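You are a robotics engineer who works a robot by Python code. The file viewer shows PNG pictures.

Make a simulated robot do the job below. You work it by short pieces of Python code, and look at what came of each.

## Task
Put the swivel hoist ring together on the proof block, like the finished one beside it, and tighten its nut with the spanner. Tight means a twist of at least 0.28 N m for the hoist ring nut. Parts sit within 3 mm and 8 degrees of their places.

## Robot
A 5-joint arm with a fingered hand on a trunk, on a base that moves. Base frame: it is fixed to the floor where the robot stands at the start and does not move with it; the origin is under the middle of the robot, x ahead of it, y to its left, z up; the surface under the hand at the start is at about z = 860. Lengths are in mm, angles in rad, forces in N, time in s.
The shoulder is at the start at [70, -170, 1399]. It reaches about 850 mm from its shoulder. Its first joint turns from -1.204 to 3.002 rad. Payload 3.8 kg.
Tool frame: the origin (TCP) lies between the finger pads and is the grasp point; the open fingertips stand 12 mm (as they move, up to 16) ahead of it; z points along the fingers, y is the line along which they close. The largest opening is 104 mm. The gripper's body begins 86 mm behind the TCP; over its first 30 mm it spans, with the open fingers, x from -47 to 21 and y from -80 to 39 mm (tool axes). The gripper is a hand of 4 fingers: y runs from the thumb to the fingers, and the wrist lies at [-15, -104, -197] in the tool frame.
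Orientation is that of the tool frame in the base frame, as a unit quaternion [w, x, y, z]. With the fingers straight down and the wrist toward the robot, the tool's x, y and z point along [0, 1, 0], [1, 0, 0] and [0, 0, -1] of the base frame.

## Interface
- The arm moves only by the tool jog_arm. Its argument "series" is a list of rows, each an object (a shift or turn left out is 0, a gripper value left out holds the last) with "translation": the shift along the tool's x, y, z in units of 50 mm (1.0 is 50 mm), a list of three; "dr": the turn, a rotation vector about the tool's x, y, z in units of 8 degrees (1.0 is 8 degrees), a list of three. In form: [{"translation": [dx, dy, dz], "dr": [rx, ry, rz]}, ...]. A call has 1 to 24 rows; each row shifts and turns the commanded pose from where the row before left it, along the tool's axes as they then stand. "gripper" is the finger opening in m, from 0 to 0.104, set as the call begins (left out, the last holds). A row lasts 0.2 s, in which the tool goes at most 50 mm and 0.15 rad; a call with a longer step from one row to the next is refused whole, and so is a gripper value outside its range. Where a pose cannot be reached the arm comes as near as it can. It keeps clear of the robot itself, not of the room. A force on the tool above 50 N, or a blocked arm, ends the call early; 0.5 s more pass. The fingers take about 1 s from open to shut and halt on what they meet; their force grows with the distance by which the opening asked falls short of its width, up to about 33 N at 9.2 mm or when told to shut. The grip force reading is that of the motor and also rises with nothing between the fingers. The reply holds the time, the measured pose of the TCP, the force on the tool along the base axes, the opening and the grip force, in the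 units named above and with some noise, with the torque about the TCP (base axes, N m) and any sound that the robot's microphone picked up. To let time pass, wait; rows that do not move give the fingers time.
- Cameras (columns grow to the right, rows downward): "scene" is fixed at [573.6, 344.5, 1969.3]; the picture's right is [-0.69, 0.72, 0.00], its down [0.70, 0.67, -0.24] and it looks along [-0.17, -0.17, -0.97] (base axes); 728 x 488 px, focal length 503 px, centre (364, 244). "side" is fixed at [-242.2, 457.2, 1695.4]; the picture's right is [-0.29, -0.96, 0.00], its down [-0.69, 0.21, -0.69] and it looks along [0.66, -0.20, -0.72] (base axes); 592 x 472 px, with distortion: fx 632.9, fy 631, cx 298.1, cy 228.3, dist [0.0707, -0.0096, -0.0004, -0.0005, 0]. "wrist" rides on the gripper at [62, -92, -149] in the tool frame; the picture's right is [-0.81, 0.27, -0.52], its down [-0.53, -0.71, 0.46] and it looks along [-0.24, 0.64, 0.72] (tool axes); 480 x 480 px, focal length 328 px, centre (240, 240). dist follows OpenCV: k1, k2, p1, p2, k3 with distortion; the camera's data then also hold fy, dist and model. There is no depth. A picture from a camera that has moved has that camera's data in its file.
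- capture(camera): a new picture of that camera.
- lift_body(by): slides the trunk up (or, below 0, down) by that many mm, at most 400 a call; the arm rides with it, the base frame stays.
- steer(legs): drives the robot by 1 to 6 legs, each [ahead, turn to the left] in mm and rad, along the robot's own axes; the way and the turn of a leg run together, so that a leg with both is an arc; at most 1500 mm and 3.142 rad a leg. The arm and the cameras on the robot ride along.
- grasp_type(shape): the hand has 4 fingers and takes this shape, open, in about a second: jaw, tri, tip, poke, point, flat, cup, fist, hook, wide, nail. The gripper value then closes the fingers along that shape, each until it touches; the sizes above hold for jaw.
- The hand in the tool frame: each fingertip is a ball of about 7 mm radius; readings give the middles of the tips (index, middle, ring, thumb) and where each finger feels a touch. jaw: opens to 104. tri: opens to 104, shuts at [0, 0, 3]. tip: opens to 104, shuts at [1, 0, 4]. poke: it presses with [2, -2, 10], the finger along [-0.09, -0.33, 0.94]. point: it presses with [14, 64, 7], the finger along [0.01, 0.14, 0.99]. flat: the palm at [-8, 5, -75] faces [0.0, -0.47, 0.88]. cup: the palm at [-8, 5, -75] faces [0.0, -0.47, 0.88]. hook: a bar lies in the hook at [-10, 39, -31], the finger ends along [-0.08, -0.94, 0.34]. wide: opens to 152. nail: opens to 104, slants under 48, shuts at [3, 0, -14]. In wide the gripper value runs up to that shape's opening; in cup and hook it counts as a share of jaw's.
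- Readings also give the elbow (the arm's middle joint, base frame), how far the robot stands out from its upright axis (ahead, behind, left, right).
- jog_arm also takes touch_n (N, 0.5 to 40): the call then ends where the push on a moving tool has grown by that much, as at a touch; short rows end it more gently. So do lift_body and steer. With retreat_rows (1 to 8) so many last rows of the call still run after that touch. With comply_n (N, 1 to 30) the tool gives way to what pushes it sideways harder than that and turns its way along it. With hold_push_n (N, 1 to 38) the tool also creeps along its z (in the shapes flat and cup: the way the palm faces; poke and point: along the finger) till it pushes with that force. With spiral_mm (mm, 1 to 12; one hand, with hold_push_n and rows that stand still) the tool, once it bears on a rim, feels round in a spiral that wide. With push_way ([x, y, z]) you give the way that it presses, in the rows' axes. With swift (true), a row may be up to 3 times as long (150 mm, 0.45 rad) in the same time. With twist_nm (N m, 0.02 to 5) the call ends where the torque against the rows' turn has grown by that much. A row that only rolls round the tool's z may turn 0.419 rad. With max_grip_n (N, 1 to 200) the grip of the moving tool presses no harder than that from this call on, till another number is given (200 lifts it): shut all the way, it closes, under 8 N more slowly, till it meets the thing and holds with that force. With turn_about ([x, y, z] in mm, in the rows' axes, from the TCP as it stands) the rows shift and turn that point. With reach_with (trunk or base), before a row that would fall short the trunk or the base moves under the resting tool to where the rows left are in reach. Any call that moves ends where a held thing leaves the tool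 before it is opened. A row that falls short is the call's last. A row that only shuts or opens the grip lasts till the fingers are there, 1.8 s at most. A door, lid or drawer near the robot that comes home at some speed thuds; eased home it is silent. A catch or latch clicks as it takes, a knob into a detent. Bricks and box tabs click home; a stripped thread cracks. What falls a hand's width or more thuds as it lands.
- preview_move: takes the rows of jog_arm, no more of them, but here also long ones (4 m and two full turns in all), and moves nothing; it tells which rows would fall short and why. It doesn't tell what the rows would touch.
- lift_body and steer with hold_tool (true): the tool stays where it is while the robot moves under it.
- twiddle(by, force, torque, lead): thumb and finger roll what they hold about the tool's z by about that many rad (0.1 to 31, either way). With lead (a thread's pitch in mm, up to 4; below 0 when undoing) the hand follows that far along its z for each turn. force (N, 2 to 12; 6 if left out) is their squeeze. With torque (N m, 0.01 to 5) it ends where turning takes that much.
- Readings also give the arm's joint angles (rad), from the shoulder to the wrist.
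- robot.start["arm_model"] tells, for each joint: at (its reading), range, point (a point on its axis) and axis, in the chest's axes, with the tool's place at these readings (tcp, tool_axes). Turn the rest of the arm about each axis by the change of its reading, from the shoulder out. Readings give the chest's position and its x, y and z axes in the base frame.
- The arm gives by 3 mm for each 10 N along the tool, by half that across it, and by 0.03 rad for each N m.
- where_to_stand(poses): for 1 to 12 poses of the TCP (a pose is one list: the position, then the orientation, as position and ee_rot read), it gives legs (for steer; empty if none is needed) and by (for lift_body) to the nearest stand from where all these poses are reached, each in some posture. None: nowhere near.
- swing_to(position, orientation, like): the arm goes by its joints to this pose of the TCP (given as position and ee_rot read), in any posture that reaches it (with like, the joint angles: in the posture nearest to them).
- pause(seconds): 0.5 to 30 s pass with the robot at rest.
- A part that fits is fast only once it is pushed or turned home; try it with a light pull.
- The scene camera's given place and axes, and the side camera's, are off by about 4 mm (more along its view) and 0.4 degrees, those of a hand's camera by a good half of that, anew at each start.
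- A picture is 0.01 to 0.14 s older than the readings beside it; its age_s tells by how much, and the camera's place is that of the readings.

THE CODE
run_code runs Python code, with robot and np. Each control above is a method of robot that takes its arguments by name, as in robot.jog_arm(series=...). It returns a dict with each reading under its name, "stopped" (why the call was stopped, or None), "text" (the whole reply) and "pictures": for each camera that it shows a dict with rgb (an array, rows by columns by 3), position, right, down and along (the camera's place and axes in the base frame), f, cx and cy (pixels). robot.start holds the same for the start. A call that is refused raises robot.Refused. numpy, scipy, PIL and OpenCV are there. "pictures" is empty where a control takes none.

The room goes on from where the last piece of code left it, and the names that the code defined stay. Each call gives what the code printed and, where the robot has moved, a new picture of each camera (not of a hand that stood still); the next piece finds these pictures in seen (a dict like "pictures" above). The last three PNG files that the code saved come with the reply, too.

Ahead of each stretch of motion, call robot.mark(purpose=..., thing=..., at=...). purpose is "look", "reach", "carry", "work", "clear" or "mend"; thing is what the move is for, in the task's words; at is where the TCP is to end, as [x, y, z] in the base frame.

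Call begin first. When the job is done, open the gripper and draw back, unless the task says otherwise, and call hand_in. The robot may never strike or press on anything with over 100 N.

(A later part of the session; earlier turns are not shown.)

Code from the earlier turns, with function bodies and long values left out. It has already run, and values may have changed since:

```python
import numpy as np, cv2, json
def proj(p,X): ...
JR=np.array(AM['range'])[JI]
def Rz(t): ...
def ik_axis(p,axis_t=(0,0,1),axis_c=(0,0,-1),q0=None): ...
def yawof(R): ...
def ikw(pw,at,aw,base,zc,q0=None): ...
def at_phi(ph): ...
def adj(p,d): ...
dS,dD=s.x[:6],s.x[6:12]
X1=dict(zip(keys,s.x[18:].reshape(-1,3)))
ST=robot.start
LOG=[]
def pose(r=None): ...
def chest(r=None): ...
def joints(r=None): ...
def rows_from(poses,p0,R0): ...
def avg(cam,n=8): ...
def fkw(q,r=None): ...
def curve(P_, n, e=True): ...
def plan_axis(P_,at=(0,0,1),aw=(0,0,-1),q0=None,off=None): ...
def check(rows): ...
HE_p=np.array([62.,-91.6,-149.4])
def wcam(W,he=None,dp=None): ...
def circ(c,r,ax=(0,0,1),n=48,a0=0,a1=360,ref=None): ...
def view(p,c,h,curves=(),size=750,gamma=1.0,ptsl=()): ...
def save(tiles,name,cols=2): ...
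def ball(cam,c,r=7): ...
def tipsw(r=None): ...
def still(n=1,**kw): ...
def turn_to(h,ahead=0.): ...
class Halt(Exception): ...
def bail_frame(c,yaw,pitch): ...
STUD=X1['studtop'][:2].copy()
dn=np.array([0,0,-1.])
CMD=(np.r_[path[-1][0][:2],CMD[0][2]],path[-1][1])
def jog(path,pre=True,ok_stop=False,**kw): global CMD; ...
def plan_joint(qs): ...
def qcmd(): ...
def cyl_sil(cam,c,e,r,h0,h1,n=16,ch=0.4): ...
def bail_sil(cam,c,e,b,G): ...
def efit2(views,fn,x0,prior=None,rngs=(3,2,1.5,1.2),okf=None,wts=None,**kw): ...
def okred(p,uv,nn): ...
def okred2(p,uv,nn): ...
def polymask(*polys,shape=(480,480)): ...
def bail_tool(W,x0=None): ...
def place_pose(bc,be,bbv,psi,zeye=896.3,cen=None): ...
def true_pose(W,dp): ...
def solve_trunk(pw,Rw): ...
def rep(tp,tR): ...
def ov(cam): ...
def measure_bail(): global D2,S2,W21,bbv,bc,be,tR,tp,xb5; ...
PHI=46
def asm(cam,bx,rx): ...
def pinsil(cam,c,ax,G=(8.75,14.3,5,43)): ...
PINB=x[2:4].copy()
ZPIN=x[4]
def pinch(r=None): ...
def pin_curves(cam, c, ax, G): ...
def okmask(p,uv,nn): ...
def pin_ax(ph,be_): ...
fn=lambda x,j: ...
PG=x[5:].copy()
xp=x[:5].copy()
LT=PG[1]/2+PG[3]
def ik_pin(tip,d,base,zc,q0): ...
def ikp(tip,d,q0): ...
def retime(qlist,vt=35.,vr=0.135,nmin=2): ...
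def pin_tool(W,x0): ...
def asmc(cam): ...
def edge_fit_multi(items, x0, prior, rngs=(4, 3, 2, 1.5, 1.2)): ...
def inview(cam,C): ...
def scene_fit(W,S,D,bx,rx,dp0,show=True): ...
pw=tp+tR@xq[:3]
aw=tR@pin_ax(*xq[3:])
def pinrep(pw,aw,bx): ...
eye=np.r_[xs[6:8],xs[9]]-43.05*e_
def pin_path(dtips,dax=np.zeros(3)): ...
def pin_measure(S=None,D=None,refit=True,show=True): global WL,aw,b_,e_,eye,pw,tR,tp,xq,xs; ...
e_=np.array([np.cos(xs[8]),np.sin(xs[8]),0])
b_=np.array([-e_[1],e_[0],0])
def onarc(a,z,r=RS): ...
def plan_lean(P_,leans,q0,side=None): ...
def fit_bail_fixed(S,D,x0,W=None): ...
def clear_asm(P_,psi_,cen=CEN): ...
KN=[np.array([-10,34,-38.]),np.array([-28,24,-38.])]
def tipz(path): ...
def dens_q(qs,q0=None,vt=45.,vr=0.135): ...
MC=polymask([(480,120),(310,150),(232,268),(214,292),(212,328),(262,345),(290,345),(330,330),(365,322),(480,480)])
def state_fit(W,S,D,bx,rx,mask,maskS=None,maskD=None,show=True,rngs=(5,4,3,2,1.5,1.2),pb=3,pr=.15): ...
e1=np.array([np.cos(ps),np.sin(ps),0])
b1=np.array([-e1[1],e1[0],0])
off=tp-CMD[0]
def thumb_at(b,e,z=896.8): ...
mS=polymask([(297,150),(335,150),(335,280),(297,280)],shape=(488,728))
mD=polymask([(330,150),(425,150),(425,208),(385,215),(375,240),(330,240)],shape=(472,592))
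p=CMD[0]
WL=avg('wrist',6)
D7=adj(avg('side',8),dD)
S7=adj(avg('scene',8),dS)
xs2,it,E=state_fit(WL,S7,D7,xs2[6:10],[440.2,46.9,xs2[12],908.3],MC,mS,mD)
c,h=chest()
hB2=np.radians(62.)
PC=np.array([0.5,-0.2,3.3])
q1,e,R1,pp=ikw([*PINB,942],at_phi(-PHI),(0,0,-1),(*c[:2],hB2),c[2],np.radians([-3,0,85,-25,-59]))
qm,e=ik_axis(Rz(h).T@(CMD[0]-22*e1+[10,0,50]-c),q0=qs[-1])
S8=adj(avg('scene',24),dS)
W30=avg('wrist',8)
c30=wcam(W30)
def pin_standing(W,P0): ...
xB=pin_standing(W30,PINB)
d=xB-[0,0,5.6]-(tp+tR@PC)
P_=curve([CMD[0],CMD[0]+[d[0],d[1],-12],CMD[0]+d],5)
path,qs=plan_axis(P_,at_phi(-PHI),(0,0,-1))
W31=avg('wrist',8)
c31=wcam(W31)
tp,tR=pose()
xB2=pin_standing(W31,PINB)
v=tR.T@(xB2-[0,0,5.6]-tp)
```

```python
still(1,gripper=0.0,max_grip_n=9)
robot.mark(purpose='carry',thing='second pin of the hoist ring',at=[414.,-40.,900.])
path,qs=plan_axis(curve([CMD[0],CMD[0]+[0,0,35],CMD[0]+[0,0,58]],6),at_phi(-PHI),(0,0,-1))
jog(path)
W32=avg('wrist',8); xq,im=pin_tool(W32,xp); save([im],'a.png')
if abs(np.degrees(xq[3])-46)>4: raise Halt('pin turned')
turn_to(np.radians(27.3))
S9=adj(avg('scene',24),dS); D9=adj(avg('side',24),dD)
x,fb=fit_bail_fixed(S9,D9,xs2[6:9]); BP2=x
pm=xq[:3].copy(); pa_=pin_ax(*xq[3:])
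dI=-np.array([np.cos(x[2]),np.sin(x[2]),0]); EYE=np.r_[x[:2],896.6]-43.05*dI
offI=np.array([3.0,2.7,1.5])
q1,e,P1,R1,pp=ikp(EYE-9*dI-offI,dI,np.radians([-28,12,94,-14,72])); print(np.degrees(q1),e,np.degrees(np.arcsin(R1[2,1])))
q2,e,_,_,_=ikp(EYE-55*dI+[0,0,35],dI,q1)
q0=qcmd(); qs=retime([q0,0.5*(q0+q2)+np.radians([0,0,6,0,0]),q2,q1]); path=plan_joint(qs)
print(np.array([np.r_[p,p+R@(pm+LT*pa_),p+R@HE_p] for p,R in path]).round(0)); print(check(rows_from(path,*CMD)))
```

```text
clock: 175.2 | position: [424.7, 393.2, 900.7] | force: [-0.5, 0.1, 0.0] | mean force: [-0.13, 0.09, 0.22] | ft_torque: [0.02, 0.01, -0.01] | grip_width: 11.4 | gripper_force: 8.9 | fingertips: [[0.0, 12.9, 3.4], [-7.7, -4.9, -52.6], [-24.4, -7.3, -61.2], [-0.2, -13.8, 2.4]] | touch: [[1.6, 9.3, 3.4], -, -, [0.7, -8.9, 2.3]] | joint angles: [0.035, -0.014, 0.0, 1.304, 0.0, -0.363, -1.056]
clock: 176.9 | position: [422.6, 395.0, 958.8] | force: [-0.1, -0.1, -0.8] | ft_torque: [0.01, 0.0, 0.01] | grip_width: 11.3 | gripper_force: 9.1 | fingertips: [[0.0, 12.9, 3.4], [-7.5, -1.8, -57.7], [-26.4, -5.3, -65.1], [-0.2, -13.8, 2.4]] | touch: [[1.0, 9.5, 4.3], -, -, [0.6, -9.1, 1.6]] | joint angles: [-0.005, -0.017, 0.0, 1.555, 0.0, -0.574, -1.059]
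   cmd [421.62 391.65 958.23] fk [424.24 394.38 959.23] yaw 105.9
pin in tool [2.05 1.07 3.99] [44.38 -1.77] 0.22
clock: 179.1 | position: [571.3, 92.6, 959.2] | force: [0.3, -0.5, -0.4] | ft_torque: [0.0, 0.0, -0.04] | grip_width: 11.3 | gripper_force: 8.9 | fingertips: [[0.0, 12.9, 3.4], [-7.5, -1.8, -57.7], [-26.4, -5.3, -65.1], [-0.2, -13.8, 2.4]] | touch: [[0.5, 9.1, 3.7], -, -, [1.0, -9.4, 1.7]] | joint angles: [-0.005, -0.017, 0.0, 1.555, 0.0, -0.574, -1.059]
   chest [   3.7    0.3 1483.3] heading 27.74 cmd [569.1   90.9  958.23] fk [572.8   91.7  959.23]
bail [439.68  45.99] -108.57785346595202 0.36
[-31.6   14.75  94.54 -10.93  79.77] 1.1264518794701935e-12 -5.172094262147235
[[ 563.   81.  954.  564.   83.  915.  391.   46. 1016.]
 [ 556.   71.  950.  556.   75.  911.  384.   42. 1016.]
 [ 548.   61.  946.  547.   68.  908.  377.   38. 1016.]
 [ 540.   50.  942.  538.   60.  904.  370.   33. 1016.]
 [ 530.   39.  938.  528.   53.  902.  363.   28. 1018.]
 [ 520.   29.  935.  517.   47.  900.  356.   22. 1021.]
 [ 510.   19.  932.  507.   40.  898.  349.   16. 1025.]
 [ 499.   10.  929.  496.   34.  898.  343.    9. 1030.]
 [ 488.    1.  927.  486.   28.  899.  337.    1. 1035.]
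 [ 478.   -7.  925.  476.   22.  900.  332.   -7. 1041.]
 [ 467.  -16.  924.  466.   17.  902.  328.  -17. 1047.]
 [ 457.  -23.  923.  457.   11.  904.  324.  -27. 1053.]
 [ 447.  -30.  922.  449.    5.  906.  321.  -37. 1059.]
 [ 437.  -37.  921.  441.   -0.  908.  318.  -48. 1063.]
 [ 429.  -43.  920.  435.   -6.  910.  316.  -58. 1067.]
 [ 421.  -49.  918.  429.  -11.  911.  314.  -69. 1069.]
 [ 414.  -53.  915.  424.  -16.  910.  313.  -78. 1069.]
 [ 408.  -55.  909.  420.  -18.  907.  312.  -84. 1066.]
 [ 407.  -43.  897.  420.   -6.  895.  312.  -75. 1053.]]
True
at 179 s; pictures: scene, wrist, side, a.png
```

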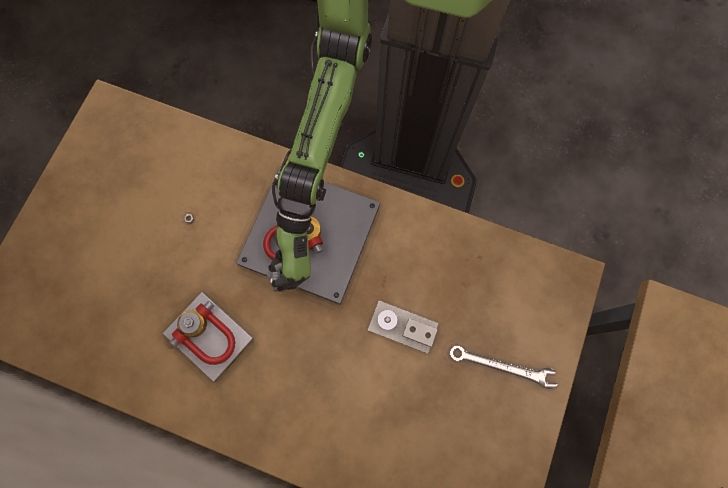

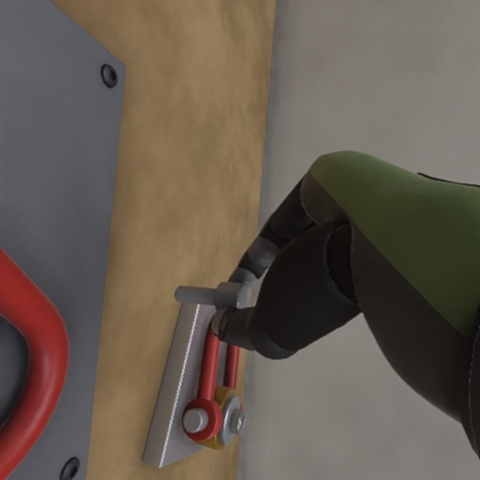

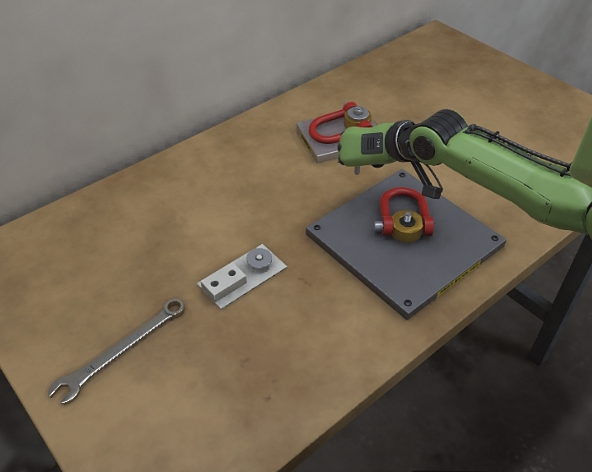

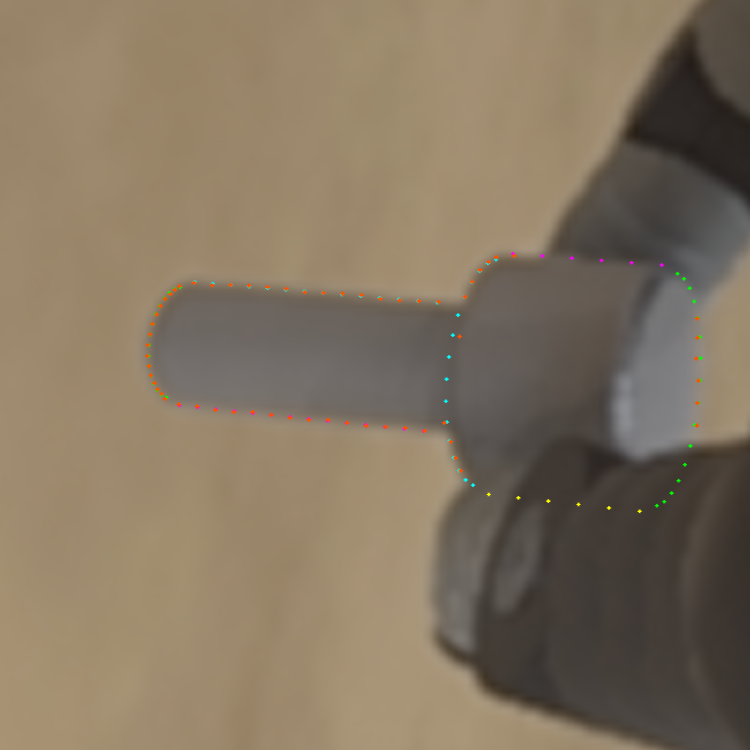

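```python
def asm_dist(P_,bx=None):
    bx=BP2 if bx is None else bx
    c,e2,b2=bail_frame([bx[0],bx[1],896.5],bx[2],np.arcsin(.094)); P_=np.atleast_2d(P_); d=P_-c; ee=d@e2; bb_=d@b2; nn=d@np.cross(e2,b2)
    box=lambda a,b: np.hypot(np.maximum(a,0),np.maximum(b,0))+np.minimum(np.maximum(a,b),0)
    tube=np.where(bb_>65,np.hypot(np.hypot(ee,bb_-65)-35,nn),np.sqrt((np.abs(ee)-35)**2+nn**2+np.minimum(bb_,0)**2))-7.5
    rr=np.hypot(bb_,nn); rad=np.linalg.norm(P_[:,:2]-STUD,axis=1)
    return np.min([tube,box(np.abs(np.abs(ee)-35)-8,rr-16.7),box(rad-28,P_[:,2]-914),box(rad-10,P_[:,2]-928),P_[:,2]-879.6],0)
def hand_clear(path,extra=(),off_=np.zeros(3)):
    pts_=[(np.array(t,float),7.5) for t in ST['fingertips']]+[(k,9) for k in KN]+[(HE_p,28),(np.array([0,-35,-30.]),12),(np.array([0,-45,-80.]),22)]+list(extra)
    return [round(float(min(asm_dist(p+off_+R@t)[0]-r for t,r in pts_))) for p,R in path]
ex=[(pm+LT*pa_-4*pa_,6),(pm+15*pa_,5)]
q2,e,_,_,_=ikp(EYE-50*dI+[0,0,45],dI,q1)
for bump in (14,22):
    qs=retime([q0,0.6*q0+0.4*q2+np.radians([-2,3,bump,0,0]),q2,q1]); path=plan_joint(qs); cl=hand_clear(path,ex,offI); print(bump,len(path),cl,[round(p[2]) for p,R in path])
    if min(cl[:-2])>=11: break
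if min(cl[:-2])<11: raise Halt('low')
jog(path)
xs=np.r_[np.zeros(6),BP2[0],BP2[1],BP2[2],896.5,440.2,47.2,BP2[2]+0.01,908.6]
def pinrep(pw,aw,bx):
    e_=SG*np.array([np.cos(bx[2]),np.sin(bx[2]),0]); b_=np.array([-e_[1],e_[0],0]); eye=np.array([bx[0],bx[1],bx[3]])-43.05*e_; d=pw+LT*aw-eye
    print('tip vs eye: along %.2f, left %.2f, up %.2f; pin yaw %.2f pitch %.2f'%(d@e_,d@b_,d[2],np.degrees(np.arcsin(aw@b_)),np.degrees(np.arcsin(aw[2])))); return d
SG=-1
def pin_measure(S=None,D=None,refit=True):
    global xs,xq,WL,pw,aw,e_,b_,eye,tp,tR
    WL=avg('wrist',12)
    if refit: xq,im=pin_tool(WL,xq)
    dp0=np.r_[0.6*(fkw(joints())[0]-pose()[0]),0,0,0]
    xs,it,E=scene_fit(WL,S,D,xs[6:10],xs[10:14],dp0)
    tp,tR=true_pose(WL,xs[:6]); pw=tp+tR@xq[:3]; aw=tR@pin_ax(*xq[3:]); d=pinrep(pw,aw,xs[6:10]); cw=it[0][0]
    e_=SG*np.array([np.cos(xs[8]),np.sin(xs[8]),0]); b_=np.array([-e_[1],e_[0],0]); eye=np.r_[xs[6:8],xs[9]]-43.05*e_
    hole=np.r_[xs[10:12],xs[9]]-25.5*SG*np.array([np.cos(xs[12]),np.sin(xs[12]),0]); print('ring hole vs eye: along %.2f left %.2f'%((hole-eye)@e_,(hole-eye)@b_))
    S6=adj(avg('scene',16),dS); D6=adj(avg('side',16),dD); cS=proj(S6,eye-8*e_)[0]; cD=proj(D6,eye-8*e_)[0]
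    save([view(cw,proj(cw,eye+8*e_)[0],75,it[0][1]+it[2][1]+[circ(eye,5.5,e_,n=24)]+pin_curves(cw,pw,aw,PG),gamma=0.7,size=600),view(S6,cS,20,pin_curves(S6,pw,aw,PG),size=600),view(D6,cD,20,pin_curves(D6,pw,aw,PG),size=600)],'a.png',cols=3)
    return d
d=pin_measure(S8,D9)
```

```text
14 19 [41, 42, 38, 32, 28, 27, 30, 34, 29, 22, 18, 16, 16, 16, 13, 11, 13, 15, 7] [960, 961, 961, 961, 960, 959, 957, 955, 953, 951, 948, 946, 942, 939, 935, 929, 923, 913, 897]
clock: 183.4 | position: [409.6, -40.5, 898.6] | force: [0.0, 0.3, -0.4] | ft_torque: [-0.01, -0.03, 0.02] | grip_width: 10.7 | gripper_force: 9.3 | fingertips: [[0.7, 12.9, 3.8], [-8.3, -1.4, -58.7], [-26.2, -3.9, -65.7], [-0.2, -13.8, 2.4]] | touch: [[0.7, 7.8, 3.9], -, -, [1.3, -8.8, 1.9]] | joint angles: [-0.548, 0.258, 0.0, 1.663, 0.0, -0.215, 1.396]
   cmd [406.62 -42.77 896.52] fk [407.55 -40.17 899.24] yaw -20.6
pin in tool [1.95 0.27 3.8 ] [44.37 -1.51] 0.36
dp [-1.02 -0.28 -0.59] [-2.64  1.11 -0.06] bail [439.49  46.19] -108.49 896.8 ring [439.87  47.24] -107.65 908.8 rms 0.28 ['b1', 'b4']
tip vs eye: along -10.32, left 1.10, up -0.41; pin yaw -0.56 pitch -0.49
ring hole vs eye: along 18.67 left -0.40
at 183 s; pictures: scene, wrist, side, a.png
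```

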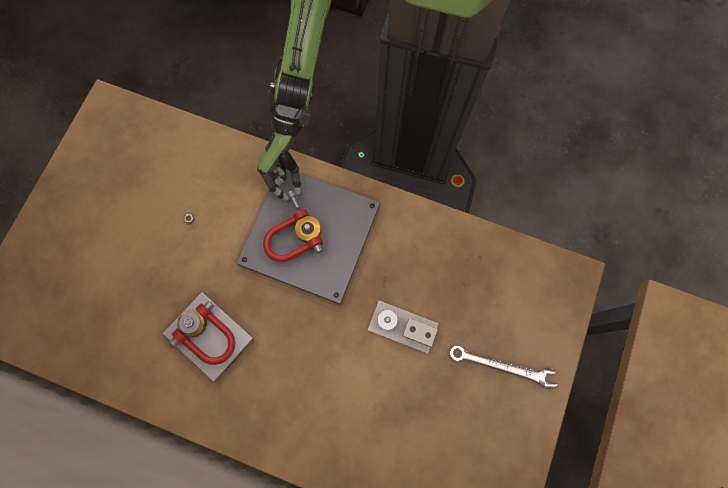

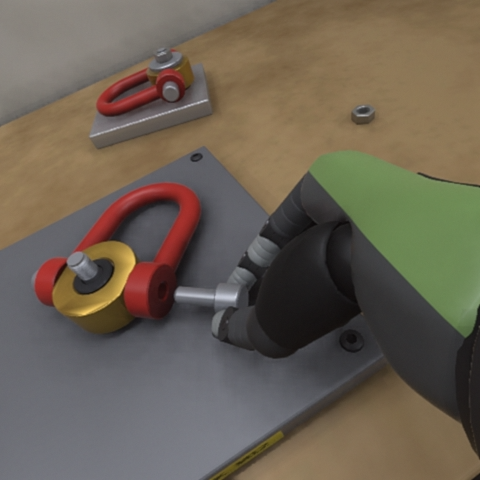

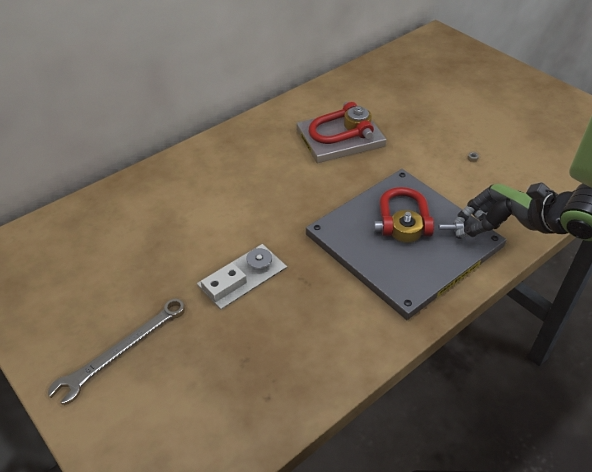

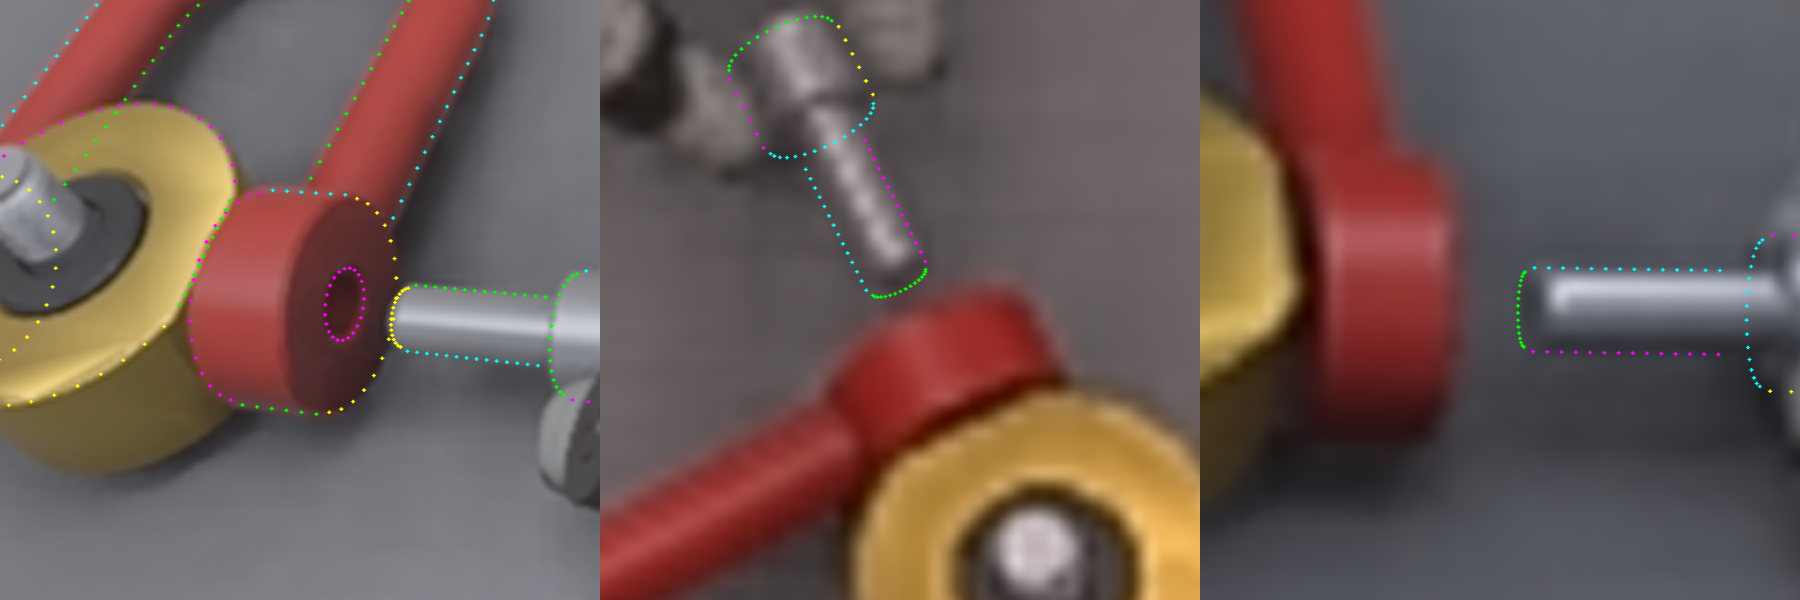

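```python
pm=xq[:3].copy(); pa_=pin_ax(*xq[3:])
robot.mark(purpose='work',thing='second pin of the hoist ring',at=[float(a) for a in eye-10*e_])
dd=8.6*e_-0.9*b_+[0,0,0.3]
jog(pin_path([0.45*dd,0.8*dd,dd],e_-aw))
d=pin_measure(S8,D9)
```

```text
clock: 184.3 | position: [412.5, -33.3, 897.6] | force: [-0.2, -0.3, -1.0] | ft_torque: [-0.03, 0.0, -0.02] | grip_width: 10.7 | gripper_force: 8.8 | fingertips: [[0.7, 12.9, 3.8], [-8.3, -1.4, -58.7], [-26.2, -3.9, -65.7], [-0.2, -13.8, 2.4]] | touch: [[0.9, 8.5, 4.3], -, -, [1.9, -9.2, 1.9]] | joint angles: [-0.531, 0.241, 0.0, 1.649, 0.0, -0.201, 1.372]
   cmd [410.53 -35.02 896.48] fk [411.53 -32.53 899.09] yaw -20.3
pin in tool [ 2.09 -0.    3.37] [44.33 -1.62] 0.36
dp [-0.55 -0.42 -0.12] [-5.2   3.9   1.49] bail [439.5   46.19] -108.48 896.8 ring [439.85  47.2 ] -107.3 908.8 rms 0.28 ['b1', 'b4']
tip vs eye: along -2.75, left 0.70, up -0.17; pin yaw -0.11 pitch -0.04
ring hole vs eye: along 18.63 left -0.53
at 184 s; pictures: scene, wrist, side, a.png
```

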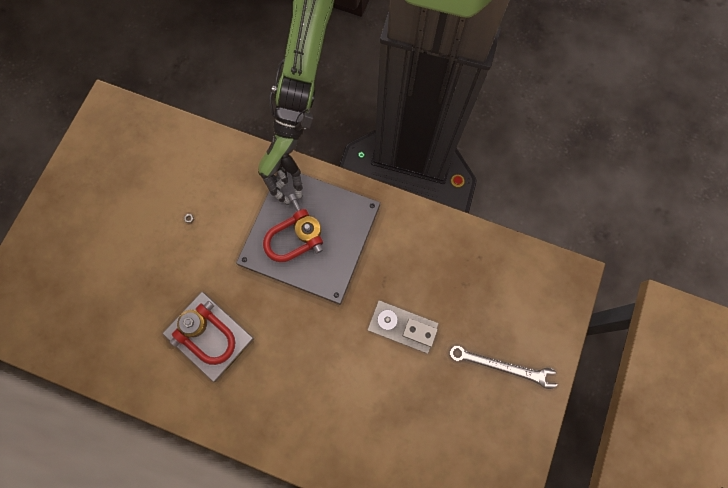

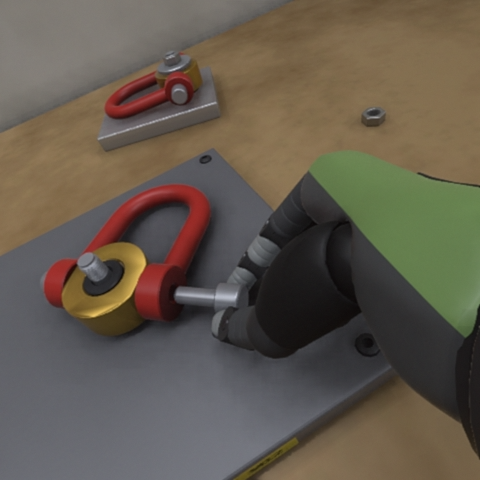

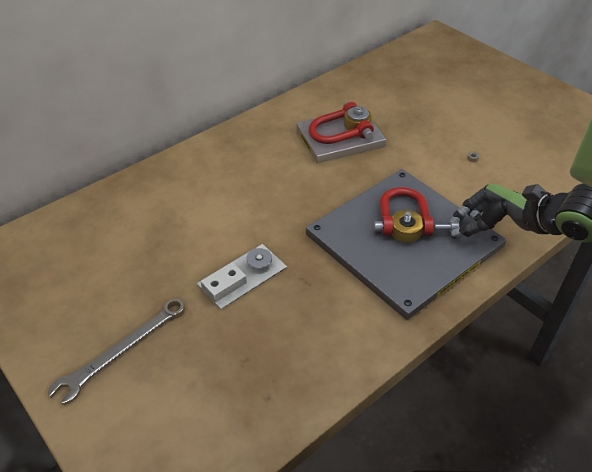

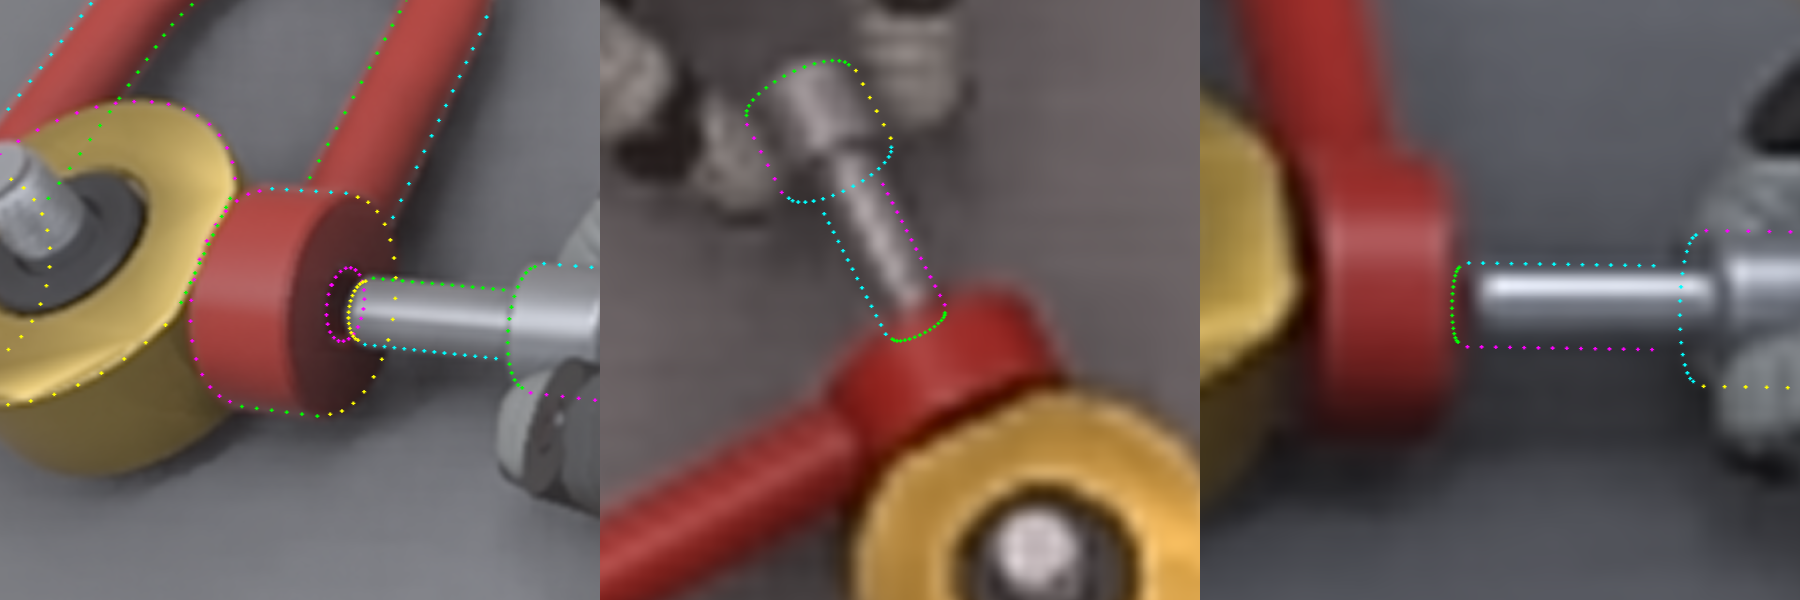

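```python
import inspect
print(pose(), CMD, e_, b_, eye)
```

```text
(array([412.5, -33.3, 897.6]), array([[ 0.3 ,  0.93,  0.2 ],
       [ 0.63, -0.35,  0.69],
       [ 0.72, -0.08, -0.69]])) (array([410.53, -35.02, 896.48]), array([[ 0.28,  0.94,  0.2 ],
       [ 0.64, -0.34,  0.69],
       [ 0.72, -0.07, -0.69]])) [ 0.32  0.95 -0.  ] [-0.95  0.32  0.  ] [425.85   5.36 896.76]
at 184 s; pictures: none, as the robot has not moved
```

```python
lat=-0.8*b_+np.array([0,0,0.15])
r=jog(pin_path([lat+s*e_ for s in (1,3,6,10,14,17)]),touch_n=4,ok_stop=True)
print(r['text'])
d=pin_measure(None,None,refit=False)
```

```text
clock: 185.9 | position: [418.1, -17.8, 897.7] | force: [0.1, 0.0, 0.1] | ft_torque: [-0.01, 0.02, 0.02] | grip_width: 10.8 | gripper_force: 9.0 | fingertips: [[0.7, 12.9, 3.8], [-8.3, -1.4, -58.7], [-26.2, -3.9, -65.7], [-0.2, -13.8, 2.4]] | touch: [[0.6, 7.8, 4.4], -, -, [0.8, -9.1, 2.6]] | joint angles: [-0.497, 0.206, 0.0, 1.637, 0.0, -0.211, 1.332]
   cmd [416.68 -19.15 896.63] fk [418.49 -16.45 899.4 ] yaw -19.9
clock: 185.9
position: [418.1, -17.8, 897.7]
ee_rot: [-0.251, 0.761, 0.517, 0.301]
force: [0.1, 0.0, 0.1]
ft_torque: [-0.01, 0.02, 0.02]
grip_width: 10.8
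gripper_force: 9.0
shape: tip
fingertips: [[0.7, 12.9, 3.8], [-8.3, -1.4, -58.7], [-26.2, -3.9, -65.7], [-0.2, -13.8, 2.4]]
touch: [[0.6, 7.8, 4.4], -, -, [0.8, -9.1, 2.6]]
joint angles: [-0.497, 0.206, 0.0, 1.637, 0.0, -0.211, 1.332]
elbow: [59.5, -237.2, 1174.8]
joints allow a turn about the tool's z of: [0.0, 0.0]
trunk travel left (down, up): [-935.0, 5.0]
robot x, y, heading: [1.5, -0.8, 0.487]
stands out: [382.0, 272.0, 309.0, 309.0]
chest position: [2.6, 1.2, 1483.9]
chest axes: [[0.8848, 0.4659, 0.0], [-0.4659, 0.8848, 0.0002], [0.0001, -0.0002, 1.0]]
dp [ 0.13  0.15 -1.12] [-2.73  2.59 -3.52] bail [440.   47.4] -108.93 896.4 ring [440.33  47.7 ] -107.21 908.4 rms 0.34 ['b4']
tip vs eye: along 13.18, left -0.26, up -0.50; pin yaw 0.43 pitch 0.26
ring hole vs eye: along 17.96 left -0.98
at 186 s; pictures: scene, wrist, side, a.png
```

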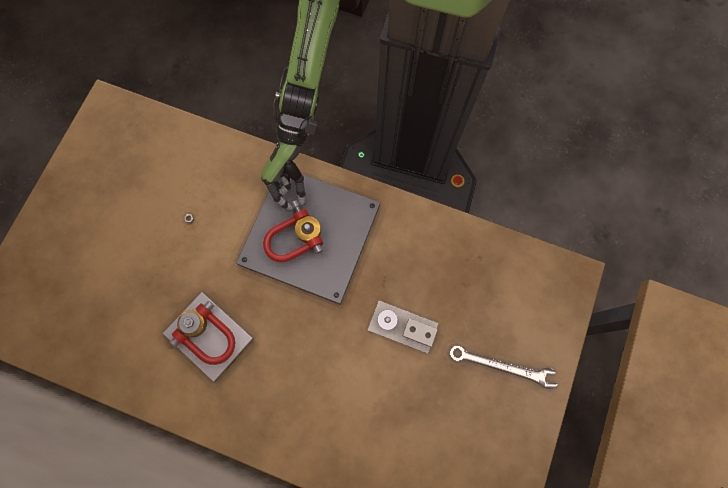

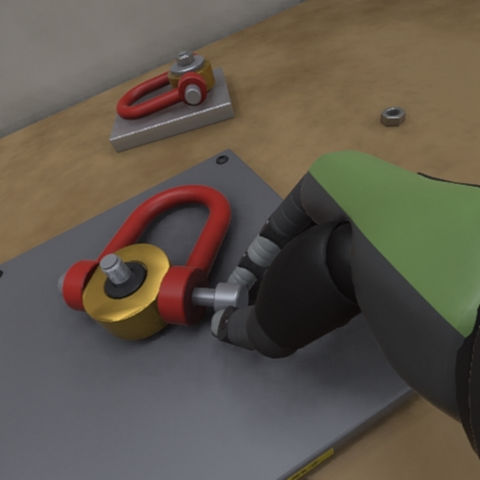

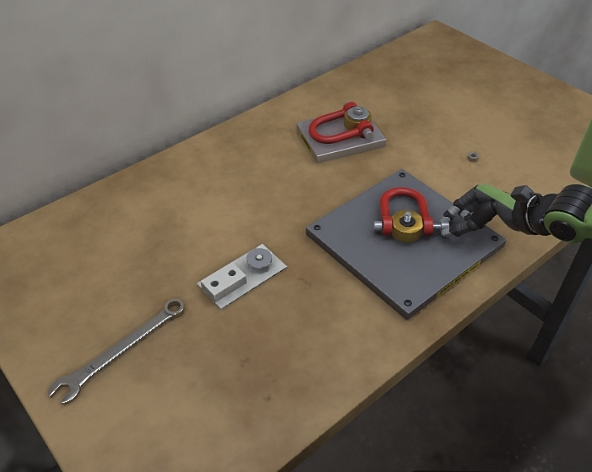

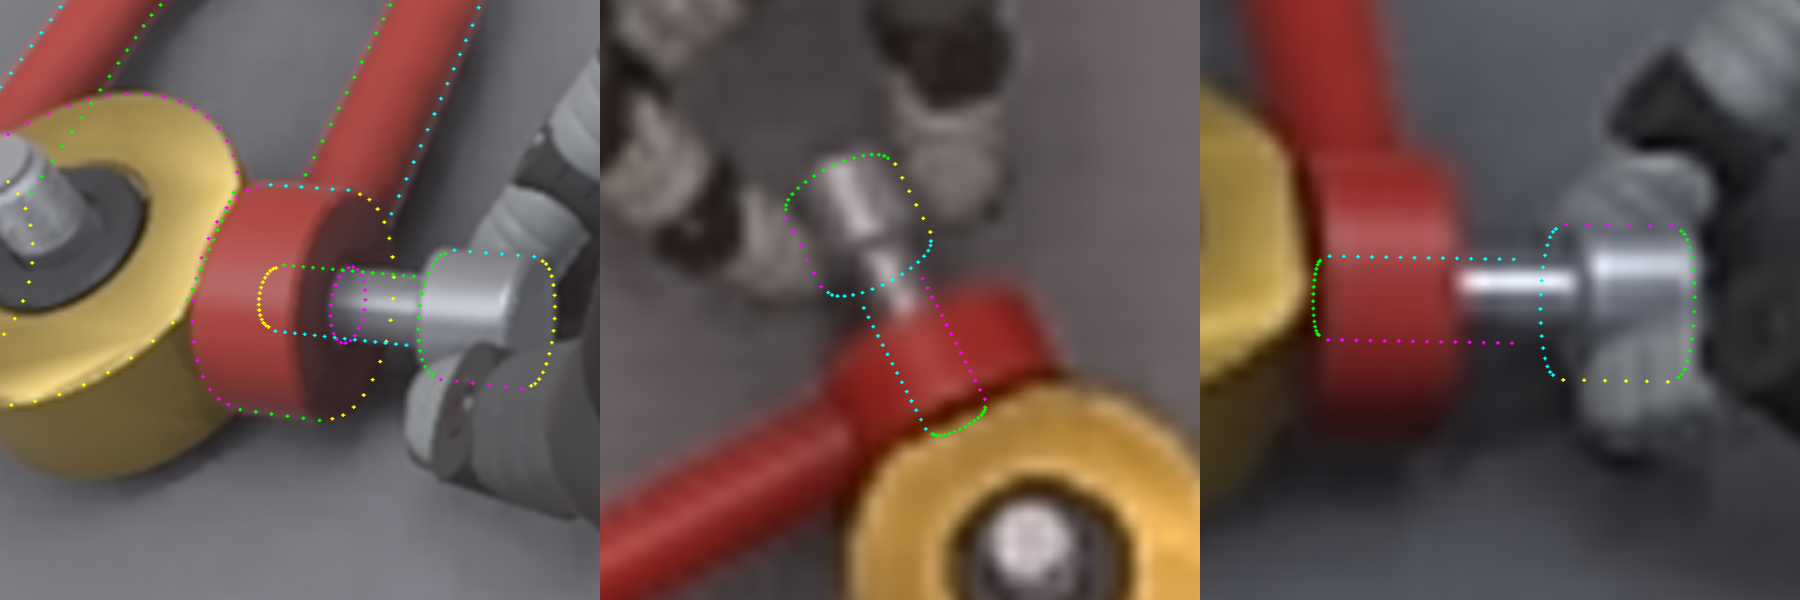

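```python
lat=-0.2*b_+np.array([0,0,0.2])
r=jog(pin_path([lat+s*e_ for s in (3,6,9,12,14.6)]),touch_n=6,ok_stop=True)
print(r['stopped'])
d=pin_measure(None,None,refit=False)
```

```text
clock: 187.2 | position: [423.6, -3.8, 899.1] | force: [-0.7, -0.3, -2.5] | ft_torque: [-0.05, -0.01, 0.0] | grip_width: 10.8 | gripper_force: 9.2 | fingertips: [[0.7, 12.9, 3.8], [-8.3, -1.4, -58.7], [-26.2, -3.9, -65.7], [-0.2, -13.8, 2.4]] | touch: [[1.7, 9.6, 4.2], -, -, [1.2, -9.4, 1.3]] | joint angles: [-0.471, 0.178, 0.0, 1.635, 0.0, -0.237, 1.302]
   cmd [421.6   -5.4  896.83] fk [423.21  -3.43 899.85] yaw -20.0
None
dp [-0.13 -0.45 -1.23] [-1.09  0.21 -0.66] bail [440.51  47.98] -108.97 896.6 ring [440.06  47.74] -107.01 908.6 rms 0.37 ['b3', 'b4']
tip vs eye: along 26.84, left -0.57, up 0.66; pin yaw 0.48 pitch 0.38
ring hole vs eye: along 17.19 left -0.53
at 187 s; pictures: scene, wrist, side, a.png
```

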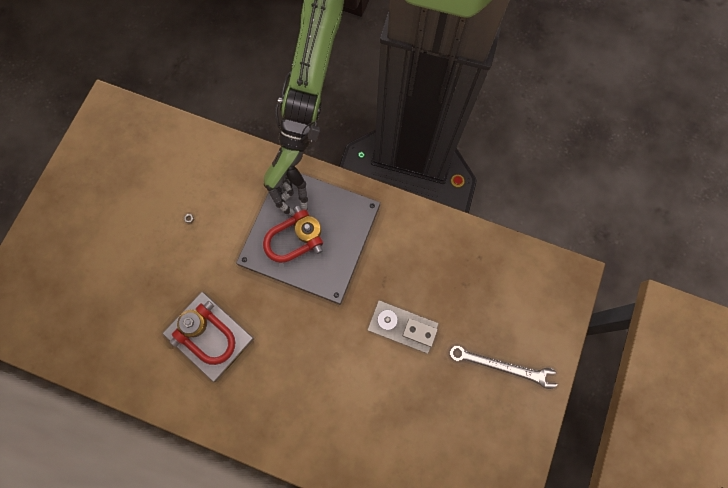

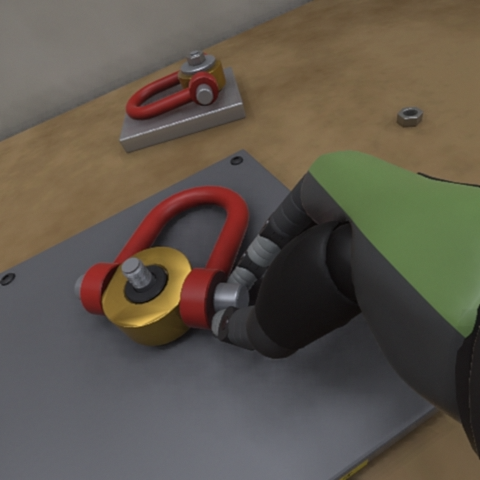

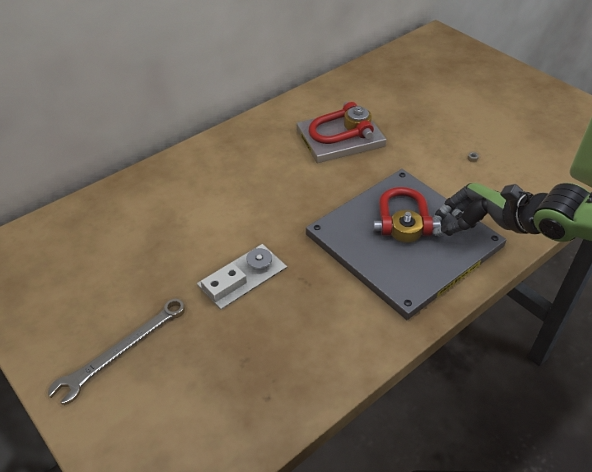

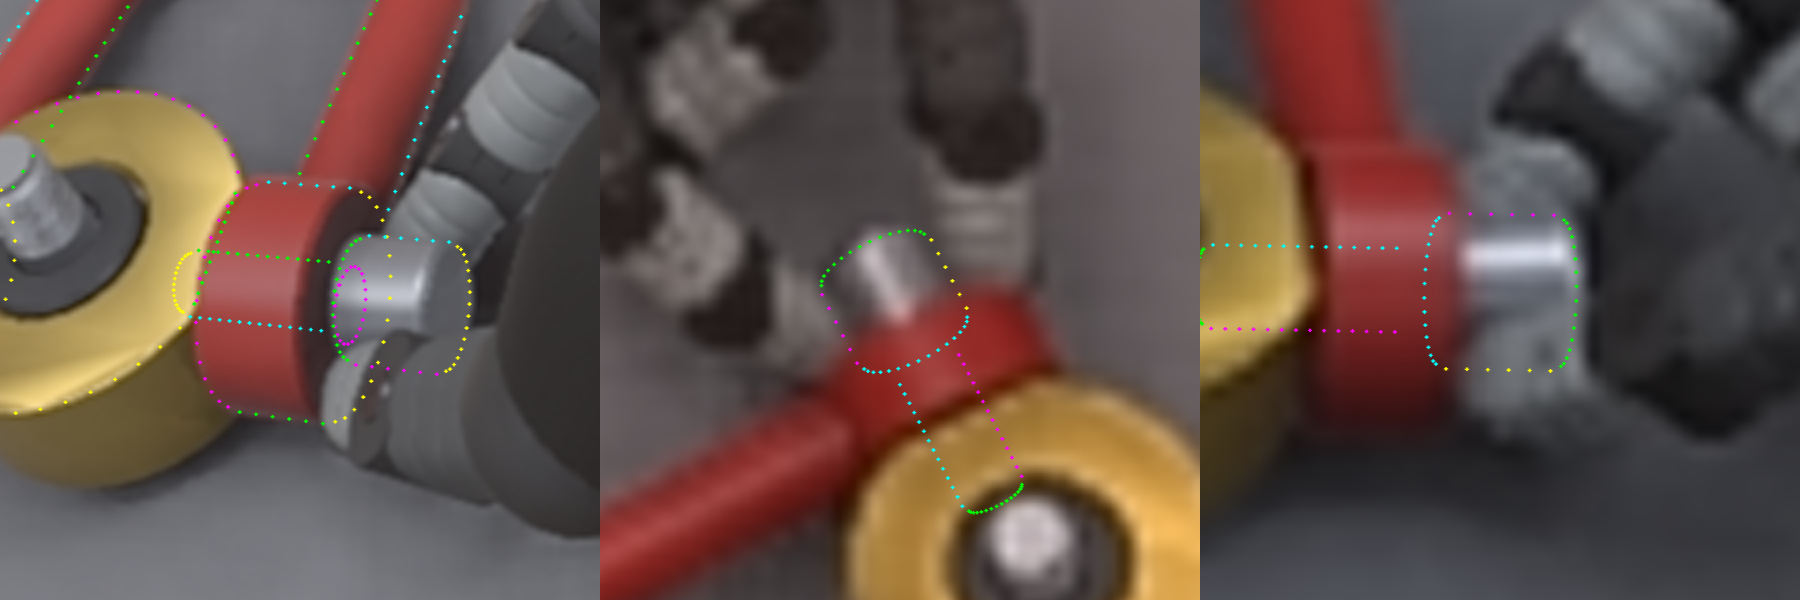

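```python
S6=adj(avg('scene',24),dS); D6=adj(avg('side',24),dD); W=avg('wrist',16); cw=wcam(W,dp=xs[:6])
c3=np.r_[440.1,48.2,897]
a=view(cw,proj(cw,eye)[0],45,[],gamma=0.6,size=600); b=view(S6,proj(S6,c3)[0],38,[],size=600); c=view(D6,proj(D6,c3)[0],45,[],size=600)
cs=np.r_[754,18,897]
d=view(S6,proj(S6,cs)[0],38,[],size=600); e=view(D6,proj(D6,cs)[0],45,[],size=600); f=view(cw,proj(cw,cs)[0],45,[],gamma=0.8,size=600)
save([a,b,c,f,d,e],'a.png',cols=3)
```

```text
at 187 s; pictures: a.png
```

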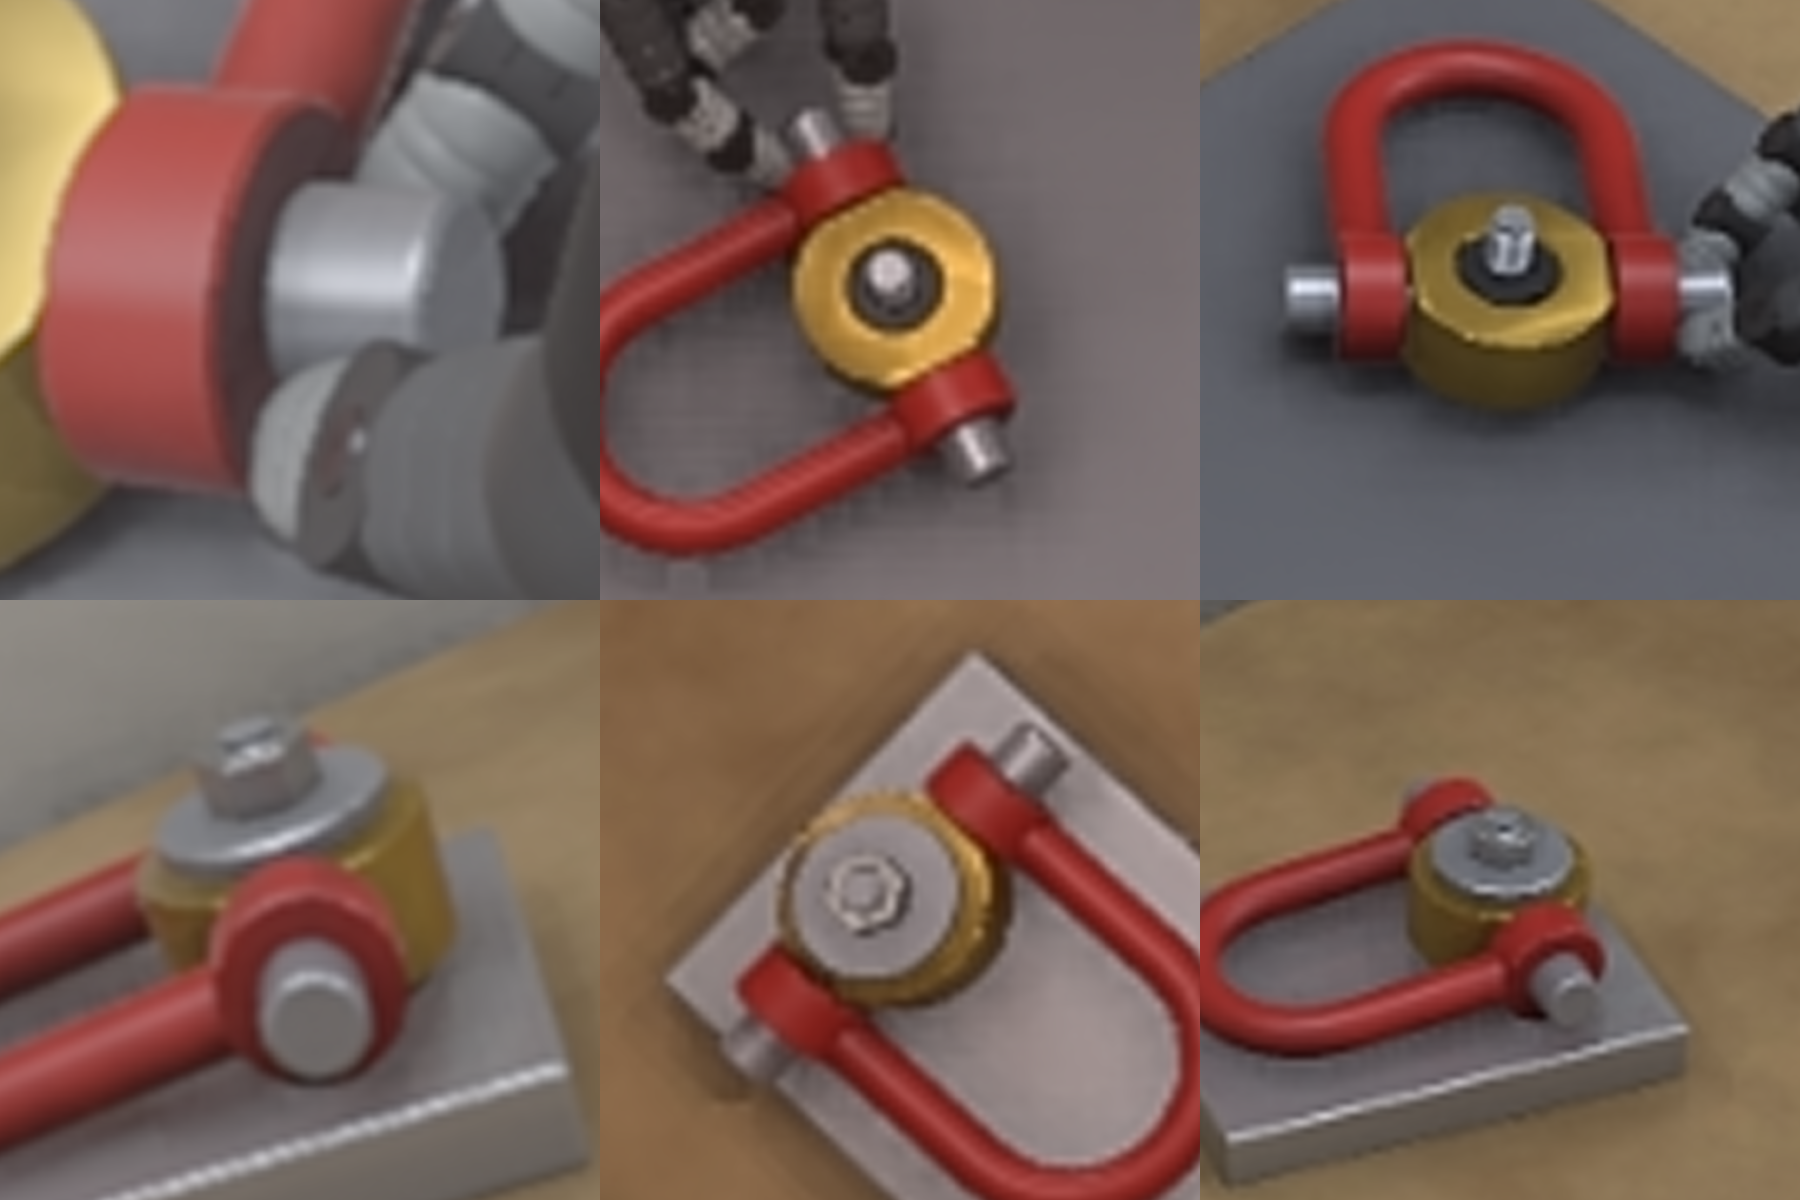

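```python
WA=np.array([460.5,309.8,879.4])
ims=[]
for nm in ('W5','W11','W17','W20','W21','W23','W27','W28','W30','W31','W1'):
    W=globals()[nm]; c=wcam(W); u=proj(c,WA)[0]; dist=np.linalg.norm(c['position']-WA)
    inside=(0<u[0]<480) and (0<u[1]<480) and (WA-c['position'])@c['along']>0
    print(nm,c['position'].round(0),u.round(0),round(dist),inside)
    if inside: ims.append(view(c,u,45*328/dist,[circ(WA,21.8,(0,0,1),n=24)],size=450,gamma=0.9))
ims.append(view(S6,proj(S6,WA)[0],22,[],size=450)); ims.append(view(D6,proj(D6,WA)[0],26,[],size=450))
save(ims,'a.png',cols=4)
sh=[(round(l['clock'],1),l.get('shape'),l.get('grip_width')) for l in LOG]
last=None
for s in sh:
    if s[1]!=last: print(s); last=s[1]
print(JR, X1.keys())
```

```text
W5 [ 341.   63. 1120.] [-3. 78.] 364 False
W11 [ 331.   59. 1107.] [10. 62.] 363 True
W17 [ 331.   62. 1134.] [11. 90.] 378 True
W20 [ 299.  -11. 1093.] [263. 147.] 418 True
W21 [ 303.  -17. 1037.] [290. 115.] 395 True
W23 [404. 192. 990.] [ 86. 350.] 171 True
W27 [ 348. -294. 1010.] [ 276. -127.] 628 False
W28 [ 316.  -66. 1053.] [-167.  317.] 438 False
W30 [ 309.  265. 1004.] [ 57. 455.] 201 True
W31 [307. 263. 961.] [136. 484.] 180 False
W1 [ 178.  406. 1302.] [249. 589.] 518 False
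(0.9, 'tri', 102.1)
(101.0, 'tip', 98.1)
[[-1.15  2.97]
 [-0.4   2.57]
 [ 0.03  2.51]
 [-2.01  2.01]
 [-3.    3.  ]] dict_keys(['b1', 'b2', 'b3', 'b4', 'c1', 'c2', 'c3', 'c4', 'studtop', 'studbase', 'nut', 'washer', 'ring', 'bushtop', 'bushfl', 'pinA', 'pinB', 'spring', 'tray1', 'tray2', 'tray3', 'tray4', 'eye1', 'eye2', 'jaw1', 'jaw2', 'm_top', 'm_c1', 'm_c2', 'm_c3', 'm_pin1', 'bush2'])
at 187 s; pictures: a.png
```

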